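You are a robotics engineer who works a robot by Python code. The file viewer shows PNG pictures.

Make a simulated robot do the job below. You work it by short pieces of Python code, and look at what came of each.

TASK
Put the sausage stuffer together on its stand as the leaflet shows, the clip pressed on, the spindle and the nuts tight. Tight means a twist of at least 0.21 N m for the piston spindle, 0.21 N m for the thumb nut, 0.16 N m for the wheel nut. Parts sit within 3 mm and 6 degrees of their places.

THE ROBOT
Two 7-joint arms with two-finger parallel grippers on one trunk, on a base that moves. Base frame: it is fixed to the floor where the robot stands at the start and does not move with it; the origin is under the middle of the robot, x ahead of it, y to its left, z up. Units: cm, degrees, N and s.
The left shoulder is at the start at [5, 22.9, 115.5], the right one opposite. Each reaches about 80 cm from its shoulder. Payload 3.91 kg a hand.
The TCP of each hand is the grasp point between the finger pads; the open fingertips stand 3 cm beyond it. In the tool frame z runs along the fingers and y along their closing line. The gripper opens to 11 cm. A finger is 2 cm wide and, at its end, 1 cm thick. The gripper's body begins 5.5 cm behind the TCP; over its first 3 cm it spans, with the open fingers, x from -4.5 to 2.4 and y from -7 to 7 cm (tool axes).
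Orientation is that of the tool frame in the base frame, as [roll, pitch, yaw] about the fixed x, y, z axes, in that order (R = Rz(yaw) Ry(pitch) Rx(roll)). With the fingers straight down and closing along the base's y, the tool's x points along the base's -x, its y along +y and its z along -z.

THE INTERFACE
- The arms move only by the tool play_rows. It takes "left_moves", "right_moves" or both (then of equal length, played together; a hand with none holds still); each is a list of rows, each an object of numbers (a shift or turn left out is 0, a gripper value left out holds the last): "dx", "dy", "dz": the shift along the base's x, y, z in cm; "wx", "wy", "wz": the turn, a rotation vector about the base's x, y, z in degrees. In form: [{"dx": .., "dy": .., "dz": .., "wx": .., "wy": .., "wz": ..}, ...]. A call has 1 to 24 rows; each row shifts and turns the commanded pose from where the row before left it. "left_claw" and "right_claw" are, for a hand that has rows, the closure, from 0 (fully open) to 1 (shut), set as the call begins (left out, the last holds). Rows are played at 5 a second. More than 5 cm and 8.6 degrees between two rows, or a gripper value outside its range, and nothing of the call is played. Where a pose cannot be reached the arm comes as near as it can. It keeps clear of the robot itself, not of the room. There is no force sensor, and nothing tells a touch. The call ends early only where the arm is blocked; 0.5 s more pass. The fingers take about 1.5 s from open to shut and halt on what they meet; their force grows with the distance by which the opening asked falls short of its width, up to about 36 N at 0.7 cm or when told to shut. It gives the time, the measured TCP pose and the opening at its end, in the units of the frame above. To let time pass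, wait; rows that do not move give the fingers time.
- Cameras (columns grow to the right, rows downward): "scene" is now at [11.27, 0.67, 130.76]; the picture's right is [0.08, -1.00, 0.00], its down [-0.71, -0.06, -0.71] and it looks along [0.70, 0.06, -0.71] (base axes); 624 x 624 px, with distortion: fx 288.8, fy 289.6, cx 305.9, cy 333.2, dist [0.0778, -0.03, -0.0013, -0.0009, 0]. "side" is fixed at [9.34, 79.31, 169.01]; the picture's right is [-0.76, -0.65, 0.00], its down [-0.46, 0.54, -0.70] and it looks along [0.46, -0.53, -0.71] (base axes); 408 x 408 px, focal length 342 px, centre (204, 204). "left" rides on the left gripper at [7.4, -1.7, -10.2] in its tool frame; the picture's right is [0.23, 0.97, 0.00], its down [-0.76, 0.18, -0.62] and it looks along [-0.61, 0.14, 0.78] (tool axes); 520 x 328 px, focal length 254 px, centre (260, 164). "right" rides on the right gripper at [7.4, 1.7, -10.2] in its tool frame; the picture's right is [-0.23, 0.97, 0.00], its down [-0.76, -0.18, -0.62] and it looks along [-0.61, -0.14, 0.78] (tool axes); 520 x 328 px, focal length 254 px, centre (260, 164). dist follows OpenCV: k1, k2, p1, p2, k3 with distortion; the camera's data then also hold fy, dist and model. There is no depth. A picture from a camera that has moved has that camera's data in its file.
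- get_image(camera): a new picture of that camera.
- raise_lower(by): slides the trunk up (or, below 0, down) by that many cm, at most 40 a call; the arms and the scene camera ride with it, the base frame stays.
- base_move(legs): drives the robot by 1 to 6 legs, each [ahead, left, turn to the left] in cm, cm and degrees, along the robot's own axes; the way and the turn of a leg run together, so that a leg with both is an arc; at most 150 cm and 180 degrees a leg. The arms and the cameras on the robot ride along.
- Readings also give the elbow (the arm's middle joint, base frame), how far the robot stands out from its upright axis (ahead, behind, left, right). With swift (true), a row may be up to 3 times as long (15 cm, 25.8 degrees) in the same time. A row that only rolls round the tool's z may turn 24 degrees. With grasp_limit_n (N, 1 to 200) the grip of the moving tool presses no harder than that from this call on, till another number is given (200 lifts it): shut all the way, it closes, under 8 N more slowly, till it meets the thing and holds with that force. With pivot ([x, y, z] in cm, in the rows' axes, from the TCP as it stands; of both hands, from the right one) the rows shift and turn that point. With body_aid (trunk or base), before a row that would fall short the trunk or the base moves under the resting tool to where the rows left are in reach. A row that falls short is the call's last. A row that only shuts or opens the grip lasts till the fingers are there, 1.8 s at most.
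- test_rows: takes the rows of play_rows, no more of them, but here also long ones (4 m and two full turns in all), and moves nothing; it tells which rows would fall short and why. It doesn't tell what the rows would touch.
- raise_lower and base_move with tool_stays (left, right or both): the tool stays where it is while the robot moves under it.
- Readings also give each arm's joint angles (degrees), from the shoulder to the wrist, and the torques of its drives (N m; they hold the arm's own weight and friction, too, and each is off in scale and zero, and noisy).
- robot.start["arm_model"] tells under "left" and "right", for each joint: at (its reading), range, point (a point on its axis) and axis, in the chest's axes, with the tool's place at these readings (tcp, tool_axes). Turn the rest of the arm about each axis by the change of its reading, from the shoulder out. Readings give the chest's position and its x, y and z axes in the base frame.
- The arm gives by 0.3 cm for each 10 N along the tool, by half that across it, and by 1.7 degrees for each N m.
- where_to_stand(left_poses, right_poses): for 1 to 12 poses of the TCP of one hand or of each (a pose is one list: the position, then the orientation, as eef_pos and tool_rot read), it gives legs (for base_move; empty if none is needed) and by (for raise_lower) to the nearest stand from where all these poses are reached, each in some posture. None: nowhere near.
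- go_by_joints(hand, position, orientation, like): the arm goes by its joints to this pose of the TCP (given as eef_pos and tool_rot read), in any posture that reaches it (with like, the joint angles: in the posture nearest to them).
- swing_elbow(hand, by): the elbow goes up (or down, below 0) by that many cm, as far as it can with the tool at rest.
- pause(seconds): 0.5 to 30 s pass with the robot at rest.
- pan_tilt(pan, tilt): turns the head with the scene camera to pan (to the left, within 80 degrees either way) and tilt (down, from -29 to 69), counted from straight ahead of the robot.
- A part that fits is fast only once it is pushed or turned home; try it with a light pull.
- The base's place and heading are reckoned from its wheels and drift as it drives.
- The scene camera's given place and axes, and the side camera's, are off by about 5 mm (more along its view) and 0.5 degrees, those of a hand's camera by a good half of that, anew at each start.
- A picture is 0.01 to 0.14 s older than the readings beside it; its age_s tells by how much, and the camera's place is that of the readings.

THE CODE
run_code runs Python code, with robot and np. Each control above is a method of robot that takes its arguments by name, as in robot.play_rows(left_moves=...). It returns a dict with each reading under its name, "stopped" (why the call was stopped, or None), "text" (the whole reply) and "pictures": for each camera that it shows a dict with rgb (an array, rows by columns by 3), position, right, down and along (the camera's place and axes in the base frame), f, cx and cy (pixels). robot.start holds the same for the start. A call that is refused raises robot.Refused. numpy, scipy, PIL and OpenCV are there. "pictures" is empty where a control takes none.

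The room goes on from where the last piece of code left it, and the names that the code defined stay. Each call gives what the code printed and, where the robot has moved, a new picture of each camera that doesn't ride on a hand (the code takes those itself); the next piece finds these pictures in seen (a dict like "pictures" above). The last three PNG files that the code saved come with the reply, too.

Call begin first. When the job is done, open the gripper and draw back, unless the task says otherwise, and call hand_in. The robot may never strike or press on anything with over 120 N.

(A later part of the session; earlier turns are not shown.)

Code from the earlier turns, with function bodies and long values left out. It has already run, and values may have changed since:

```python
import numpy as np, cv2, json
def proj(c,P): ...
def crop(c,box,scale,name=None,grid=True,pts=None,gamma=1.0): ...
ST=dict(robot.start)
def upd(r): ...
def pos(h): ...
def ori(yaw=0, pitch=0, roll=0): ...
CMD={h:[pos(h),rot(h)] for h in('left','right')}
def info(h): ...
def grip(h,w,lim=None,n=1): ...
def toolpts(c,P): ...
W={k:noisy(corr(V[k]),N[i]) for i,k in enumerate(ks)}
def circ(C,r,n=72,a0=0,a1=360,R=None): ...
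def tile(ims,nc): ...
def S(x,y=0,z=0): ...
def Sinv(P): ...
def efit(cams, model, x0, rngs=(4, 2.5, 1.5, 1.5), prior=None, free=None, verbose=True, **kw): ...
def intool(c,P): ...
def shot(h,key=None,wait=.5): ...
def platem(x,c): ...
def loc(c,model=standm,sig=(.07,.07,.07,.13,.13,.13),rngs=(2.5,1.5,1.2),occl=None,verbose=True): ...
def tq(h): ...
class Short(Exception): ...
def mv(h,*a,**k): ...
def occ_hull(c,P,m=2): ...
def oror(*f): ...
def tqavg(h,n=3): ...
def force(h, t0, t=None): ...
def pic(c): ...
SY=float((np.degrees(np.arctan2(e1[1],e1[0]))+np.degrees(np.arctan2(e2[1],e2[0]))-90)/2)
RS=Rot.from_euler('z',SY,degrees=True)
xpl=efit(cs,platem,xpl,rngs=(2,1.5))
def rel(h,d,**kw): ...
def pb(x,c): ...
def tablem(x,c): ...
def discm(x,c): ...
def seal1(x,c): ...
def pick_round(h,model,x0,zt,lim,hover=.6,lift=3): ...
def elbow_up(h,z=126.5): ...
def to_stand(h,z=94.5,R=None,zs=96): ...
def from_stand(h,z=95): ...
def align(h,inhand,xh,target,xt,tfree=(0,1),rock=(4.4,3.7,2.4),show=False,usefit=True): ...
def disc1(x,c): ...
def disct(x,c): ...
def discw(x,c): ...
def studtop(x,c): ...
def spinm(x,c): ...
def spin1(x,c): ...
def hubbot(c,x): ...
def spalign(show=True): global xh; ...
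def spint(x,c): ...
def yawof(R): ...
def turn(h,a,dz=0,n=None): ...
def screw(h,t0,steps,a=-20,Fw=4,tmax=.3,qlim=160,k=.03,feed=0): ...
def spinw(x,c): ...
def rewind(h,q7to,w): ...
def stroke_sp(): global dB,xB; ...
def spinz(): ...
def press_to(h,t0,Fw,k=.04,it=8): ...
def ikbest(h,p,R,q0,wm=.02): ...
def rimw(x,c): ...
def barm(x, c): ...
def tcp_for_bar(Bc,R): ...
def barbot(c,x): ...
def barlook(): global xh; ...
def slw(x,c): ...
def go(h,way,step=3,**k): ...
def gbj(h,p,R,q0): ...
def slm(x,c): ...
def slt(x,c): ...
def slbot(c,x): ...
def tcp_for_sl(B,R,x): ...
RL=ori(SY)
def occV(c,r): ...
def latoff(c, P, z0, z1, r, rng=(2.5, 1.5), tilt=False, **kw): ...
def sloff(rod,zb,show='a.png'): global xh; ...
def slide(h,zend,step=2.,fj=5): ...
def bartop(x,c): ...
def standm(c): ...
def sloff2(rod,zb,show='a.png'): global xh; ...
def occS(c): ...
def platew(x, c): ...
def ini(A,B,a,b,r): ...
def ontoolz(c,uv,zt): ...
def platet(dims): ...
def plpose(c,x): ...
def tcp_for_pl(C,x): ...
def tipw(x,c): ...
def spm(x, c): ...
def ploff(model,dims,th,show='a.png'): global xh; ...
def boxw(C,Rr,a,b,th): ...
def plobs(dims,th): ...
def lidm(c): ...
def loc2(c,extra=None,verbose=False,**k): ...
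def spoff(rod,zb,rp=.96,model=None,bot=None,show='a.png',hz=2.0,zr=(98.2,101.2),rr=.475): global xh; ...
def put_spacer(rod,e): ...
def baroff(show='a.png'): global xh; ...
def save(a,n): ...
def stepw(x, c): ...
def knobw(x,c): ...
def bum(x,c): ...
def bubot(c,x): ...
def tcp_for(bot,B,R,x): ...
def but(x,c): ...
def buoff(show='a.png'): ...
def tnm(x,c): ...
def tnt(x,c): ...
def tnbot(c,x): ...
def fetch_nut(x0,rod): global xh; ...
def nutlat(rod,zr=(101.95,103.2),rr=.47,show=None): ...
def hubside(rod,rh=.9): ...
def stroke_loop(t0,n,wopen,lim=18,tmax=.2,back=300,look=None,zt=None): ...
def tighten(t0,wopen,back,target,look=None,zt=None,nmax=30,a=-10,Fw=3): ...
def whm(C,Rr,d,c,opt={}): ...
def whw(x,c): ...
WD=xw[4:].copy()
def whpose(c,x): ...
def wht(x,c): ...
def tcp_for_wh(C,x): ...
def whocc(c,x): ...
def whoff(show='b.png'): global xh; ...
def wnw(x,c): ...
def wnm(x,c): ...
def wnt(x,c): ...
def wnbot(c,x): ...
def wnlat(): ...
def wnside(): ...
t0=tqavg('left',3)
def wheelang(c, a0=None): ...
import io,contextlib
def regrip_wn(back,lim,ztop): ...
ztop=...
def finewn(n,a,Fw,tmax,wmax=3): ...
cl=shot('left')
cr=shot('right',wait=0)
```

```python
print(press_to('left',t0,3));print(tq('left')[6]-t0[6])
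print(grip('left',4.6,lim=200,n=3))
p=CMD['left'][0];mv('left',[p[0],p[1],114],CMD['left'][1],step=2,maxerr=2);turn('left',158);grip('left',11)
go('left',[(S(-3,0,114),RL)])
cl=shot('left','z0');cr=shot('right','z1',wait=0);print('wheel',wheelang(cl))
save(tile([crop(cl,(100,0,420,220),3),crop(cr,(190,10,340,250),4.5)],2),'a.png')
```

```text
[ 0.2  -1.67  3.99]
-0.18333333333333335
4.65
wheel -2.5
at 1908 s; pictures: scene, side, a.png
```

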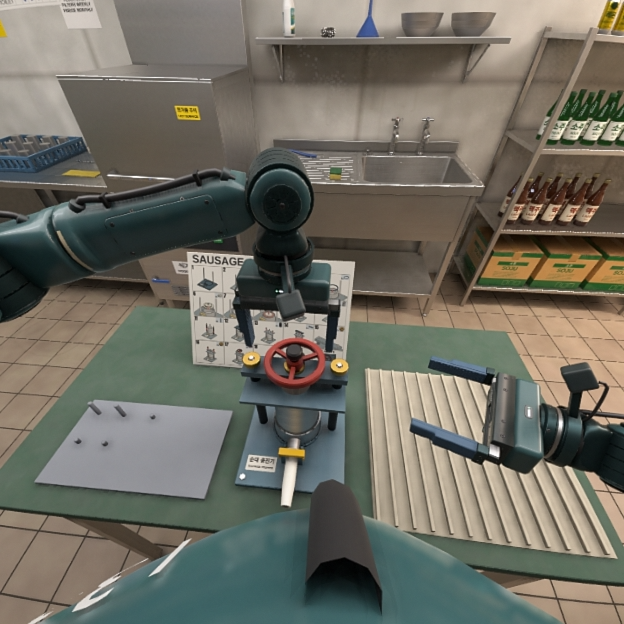

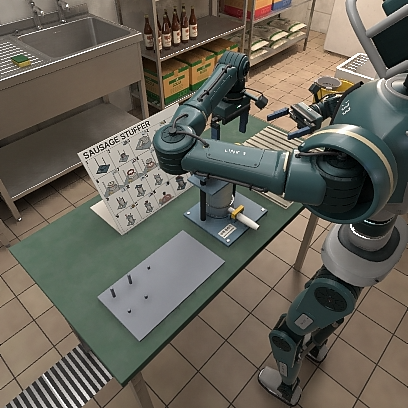

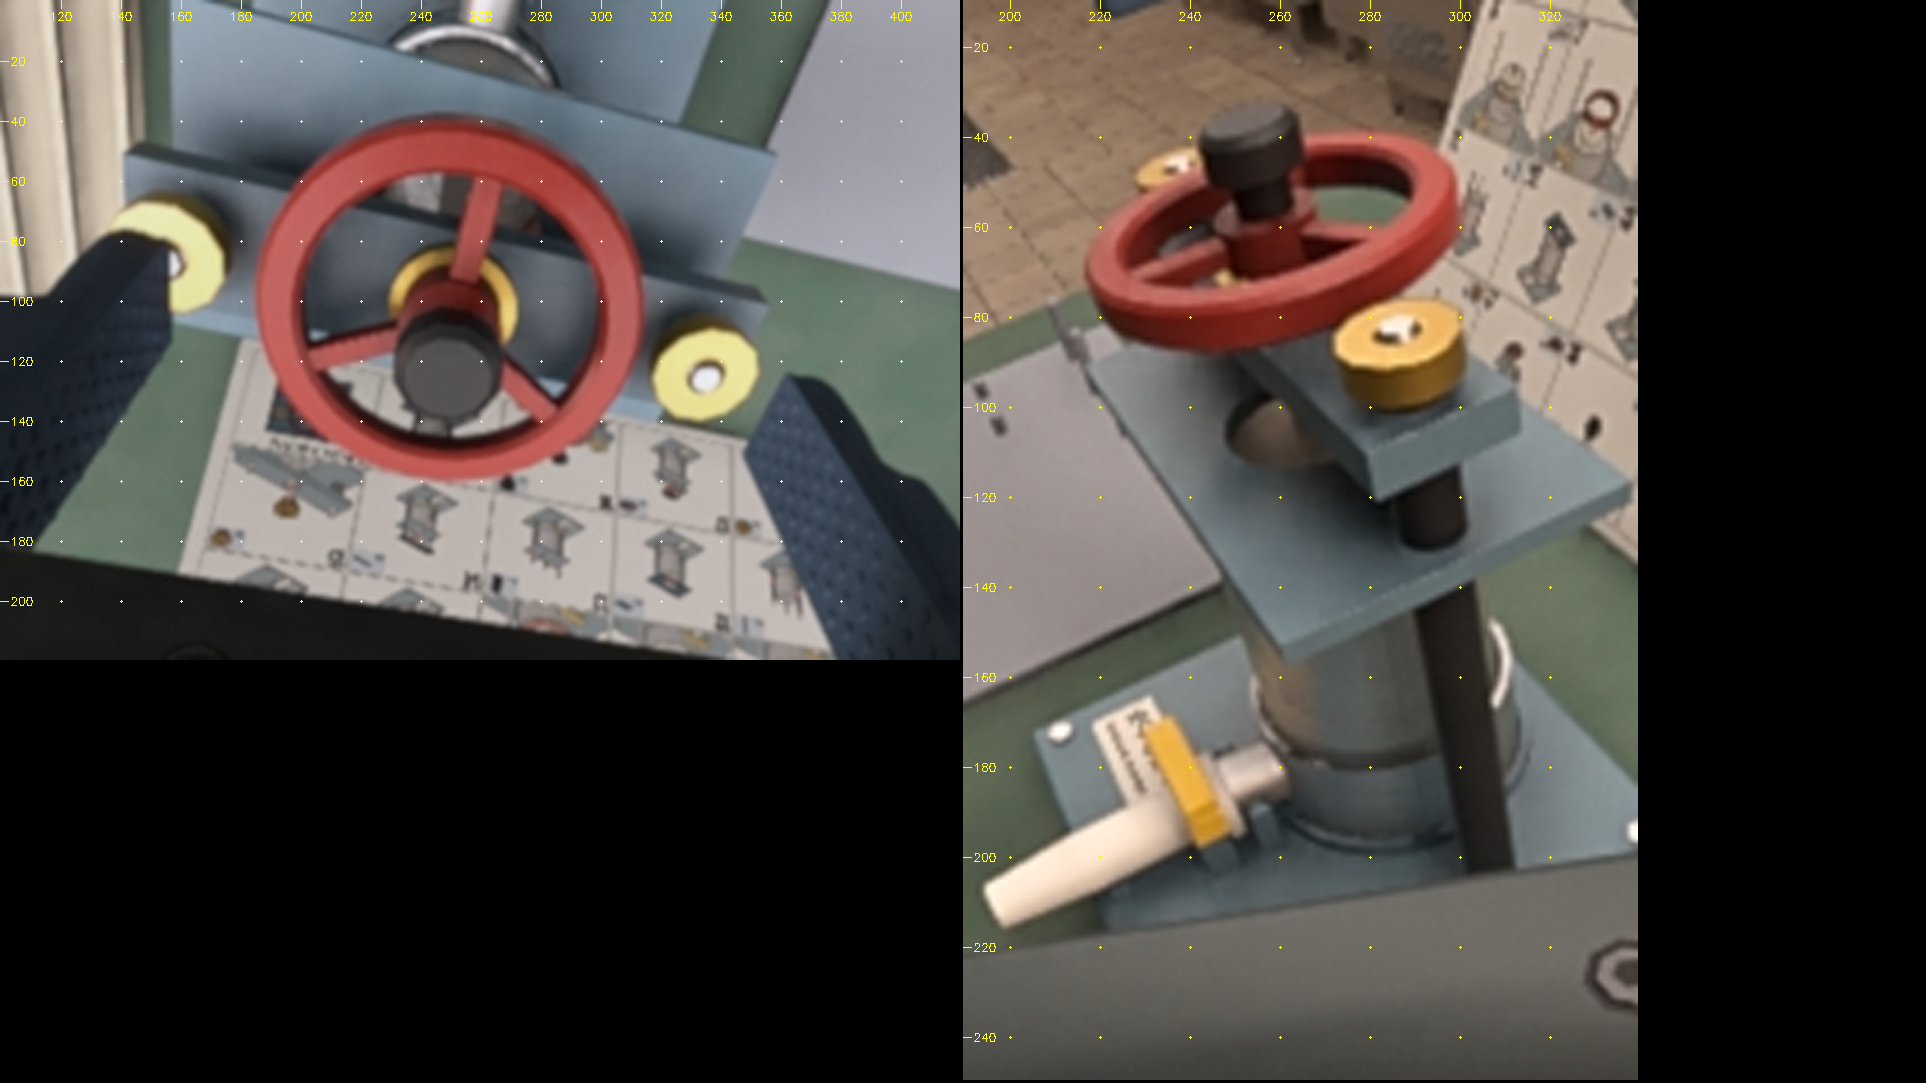

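```python
xws=efit([W['z0']],lambda x,c:whw(x,c)[:2]+whw(x,c)[4:],[*S(.1,.05,104.1),SY-2,*WD],rngs=(3,2,1.5),free=[0,1,2,3]);print('wheel',Sinv(xws[:3]),xws[3]-SY)
go('left',[(S(-12,12,113),ori(-20,5)),(S(-15,12,101),ori(-35,15))]);c=shot('left','z2');info('left')
occ=lambda c:oror(occS(c),occ_hull(c,boxw(S(0,0,97.45),RS,5.5,9.8,.7)))
d=loc(c,model=lambda c:platem(xpl,c),occl=occ(c),sig=(.07,.07,.07,.05,.05,.05));dr=loc(W['z1'],model=lambda c:platem(xpl,c),occl=occ(W['z1']),sig=(.07,.07,.07,.05,.05,.05))
pts=np.vstack([circ(S(.05,0,85.65),5.2,60),[S(x,0,83.2) for x in np.arange(-17.6,-5,.7)],[S(-8.6,y,85.85) for y in np.arange(-2.4,2.5,.4)],circ(S(0,8,81.15),.98,16),circ(S(0,-8,81.15),.98,16)])
save(tile([crop(d,(130,0,400,215),3.6,pts=proj(d,pts)),crop(dr,(185,130,345,225),6,pts=proj(dr,pts))],2),'b.png')
```

```text
fit [61.277, 10.981, 104.062, -3.679, 5.462, 4.5, 1.513, 0.48, 0.311, -0.041, -0.334] n 131 med 0.33
wheel [  0.11  -0.07 104.06] -1.4383300280322504
left [ 46.44  23.67 101.25] [-179.9   14.9  145.5] w 11.02 q [66.0, 63.7, -88.1, 143.4, 57.1, -76.5, 47.5] tq [7.73, 2.13, 4.68, 2.02, -0.13, 0.06, 0.01]
loc [-0.02  0.08  0.    0.    0.01 -0.  ] n 53 scr 0 tcp [-15.14  12.11 101.21]
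loc [ 0.09  0.05  0.05  0.03 -0.01 -0.03] n 65 scr 0 tcp [ -8.11 -22.28 108.63]
at 1911 s; pictures: scene, side, b.png
```

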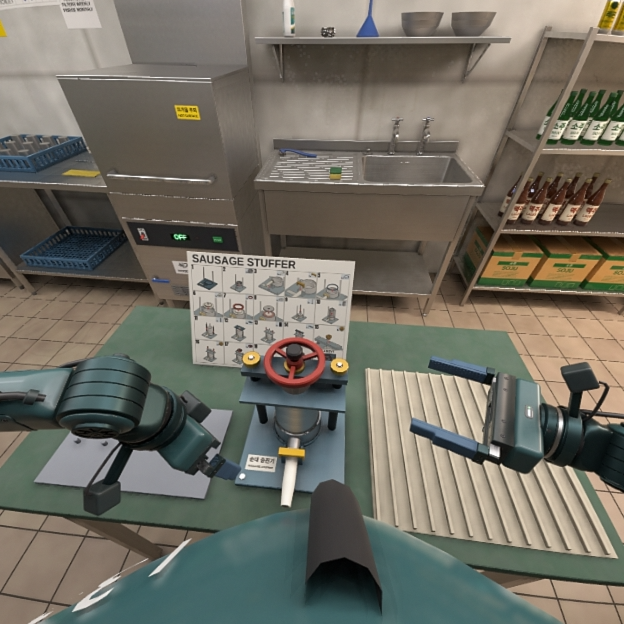

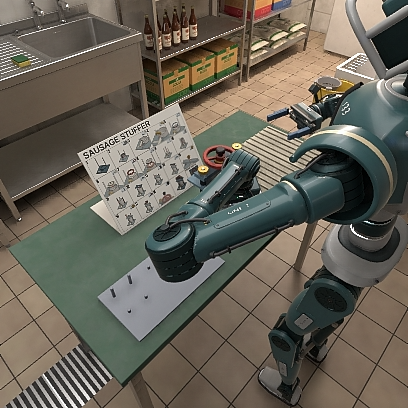

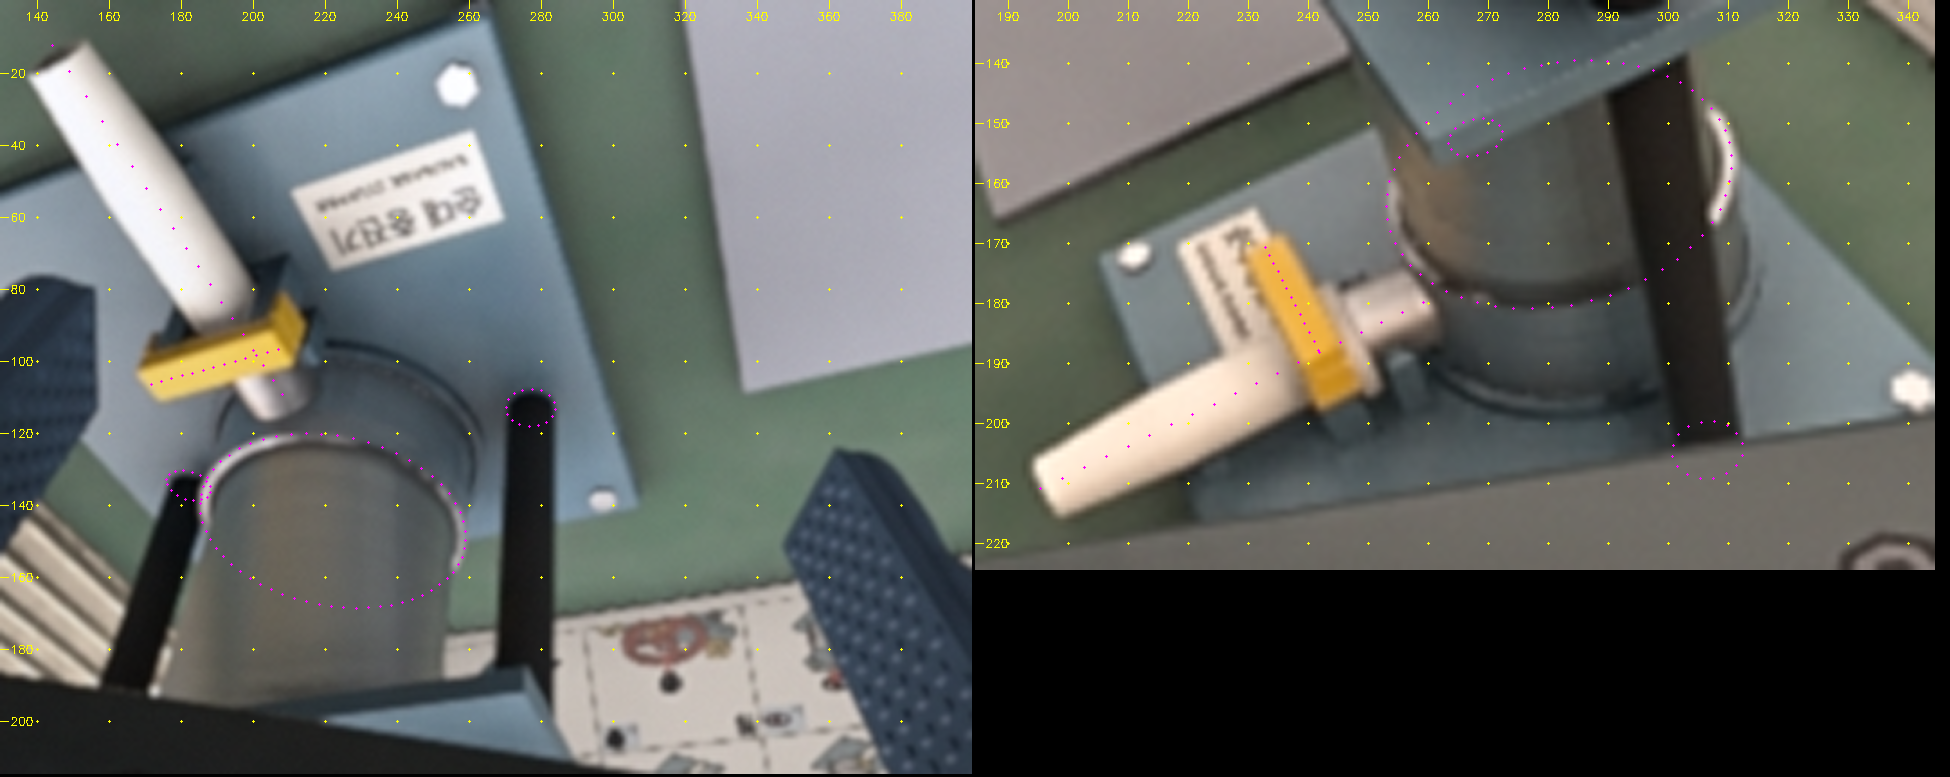

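```python
go('left',[(S(-14,22,108),ori(-20,5)),([47,45,110],ori(0))])
go('right',[(S(-8,-36,112),ori(250,-70))])
grip('left',11);grip('right',11);upd(robot.pause(seconds=3));info('left');info('right')
cs=pic('scene');save(crop(cs,(215,315,385,520),6,grid=False),'a.png')
```

```text
left [ 46.74  45.21 110.14] [-179.7    0.2 -179.8] w 11.02 q [77.4, 95.7, -72.5, 128.0, 94.2, -92.8, 33.1] tq [4.79, 2.49, 5.68, -0.2, -0.01, -0.07, -0.03]
right [ 51.49 -24.69 111.92] [-179.4  -70.3   69.4] w 10.98 q [15.7, 106.2, -44.3, 116.6, 3.4, 48.6, -115.0] tq [6.67, 12.42, 3.61, -0.24, 0.86, 0.63, 0.0]
at 1919 s; pictures: scene, side, a.png
```

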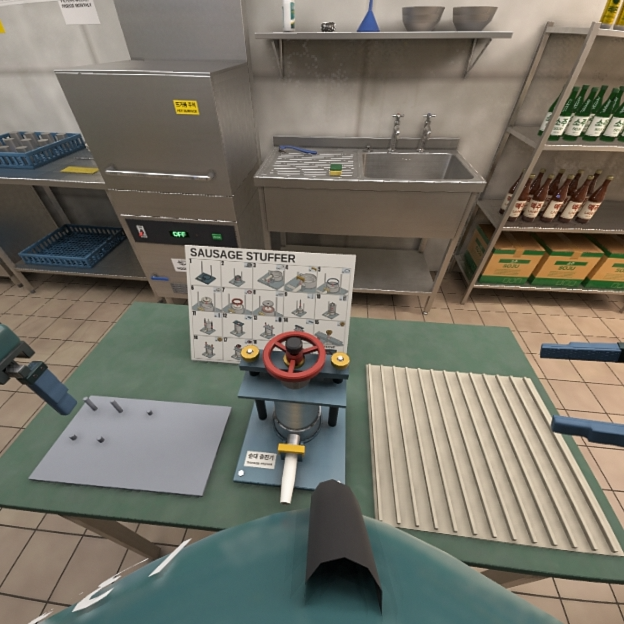

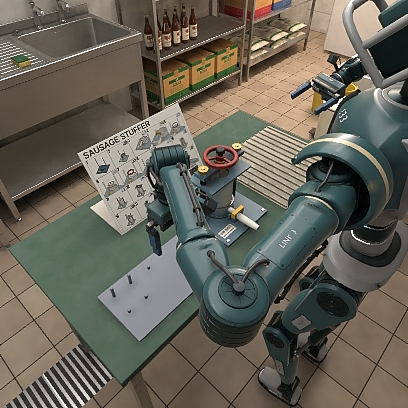

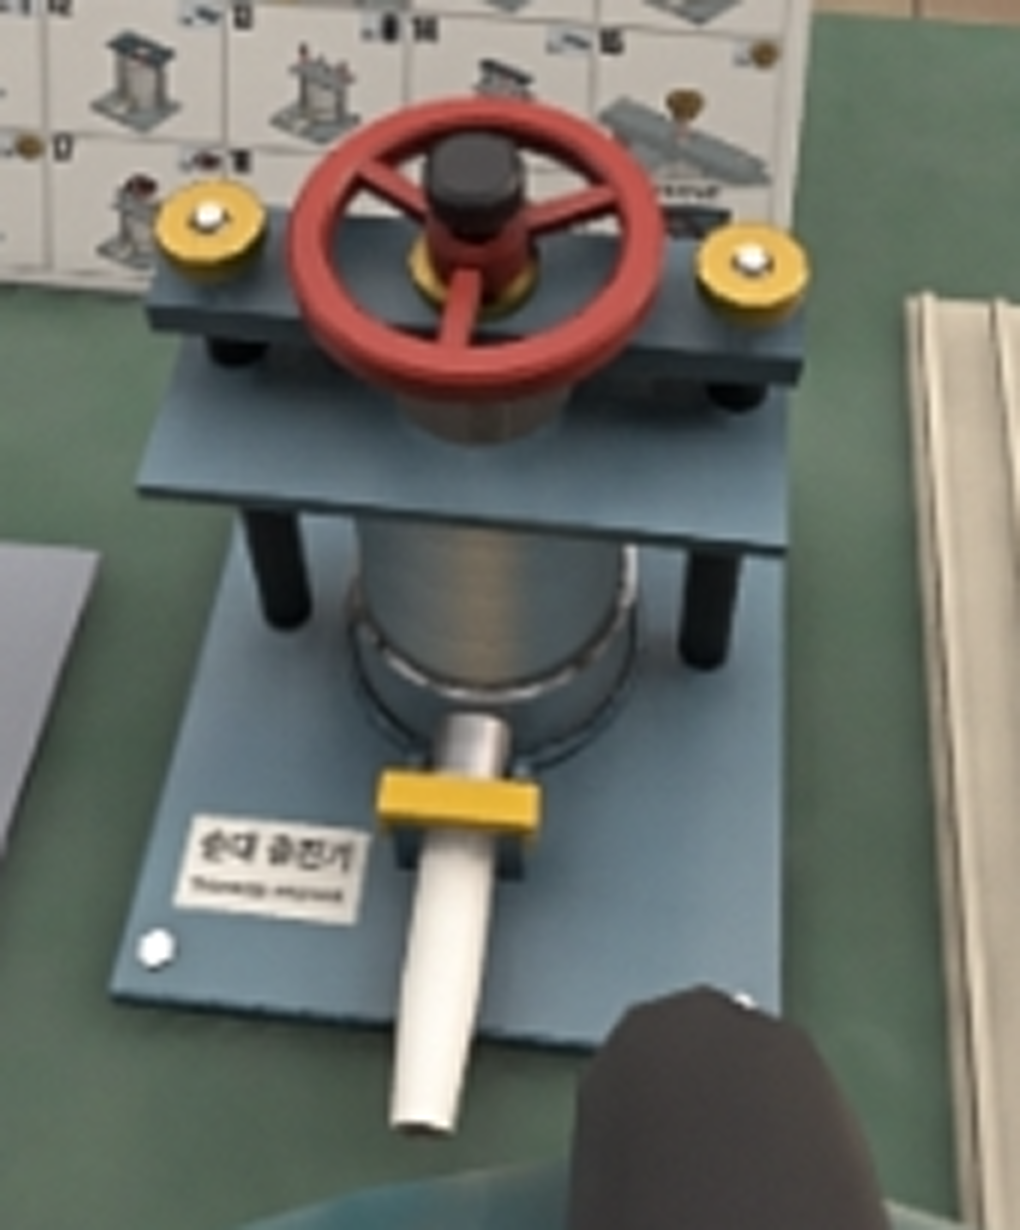

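Request:
hand_in()

```text
Handed in.
```

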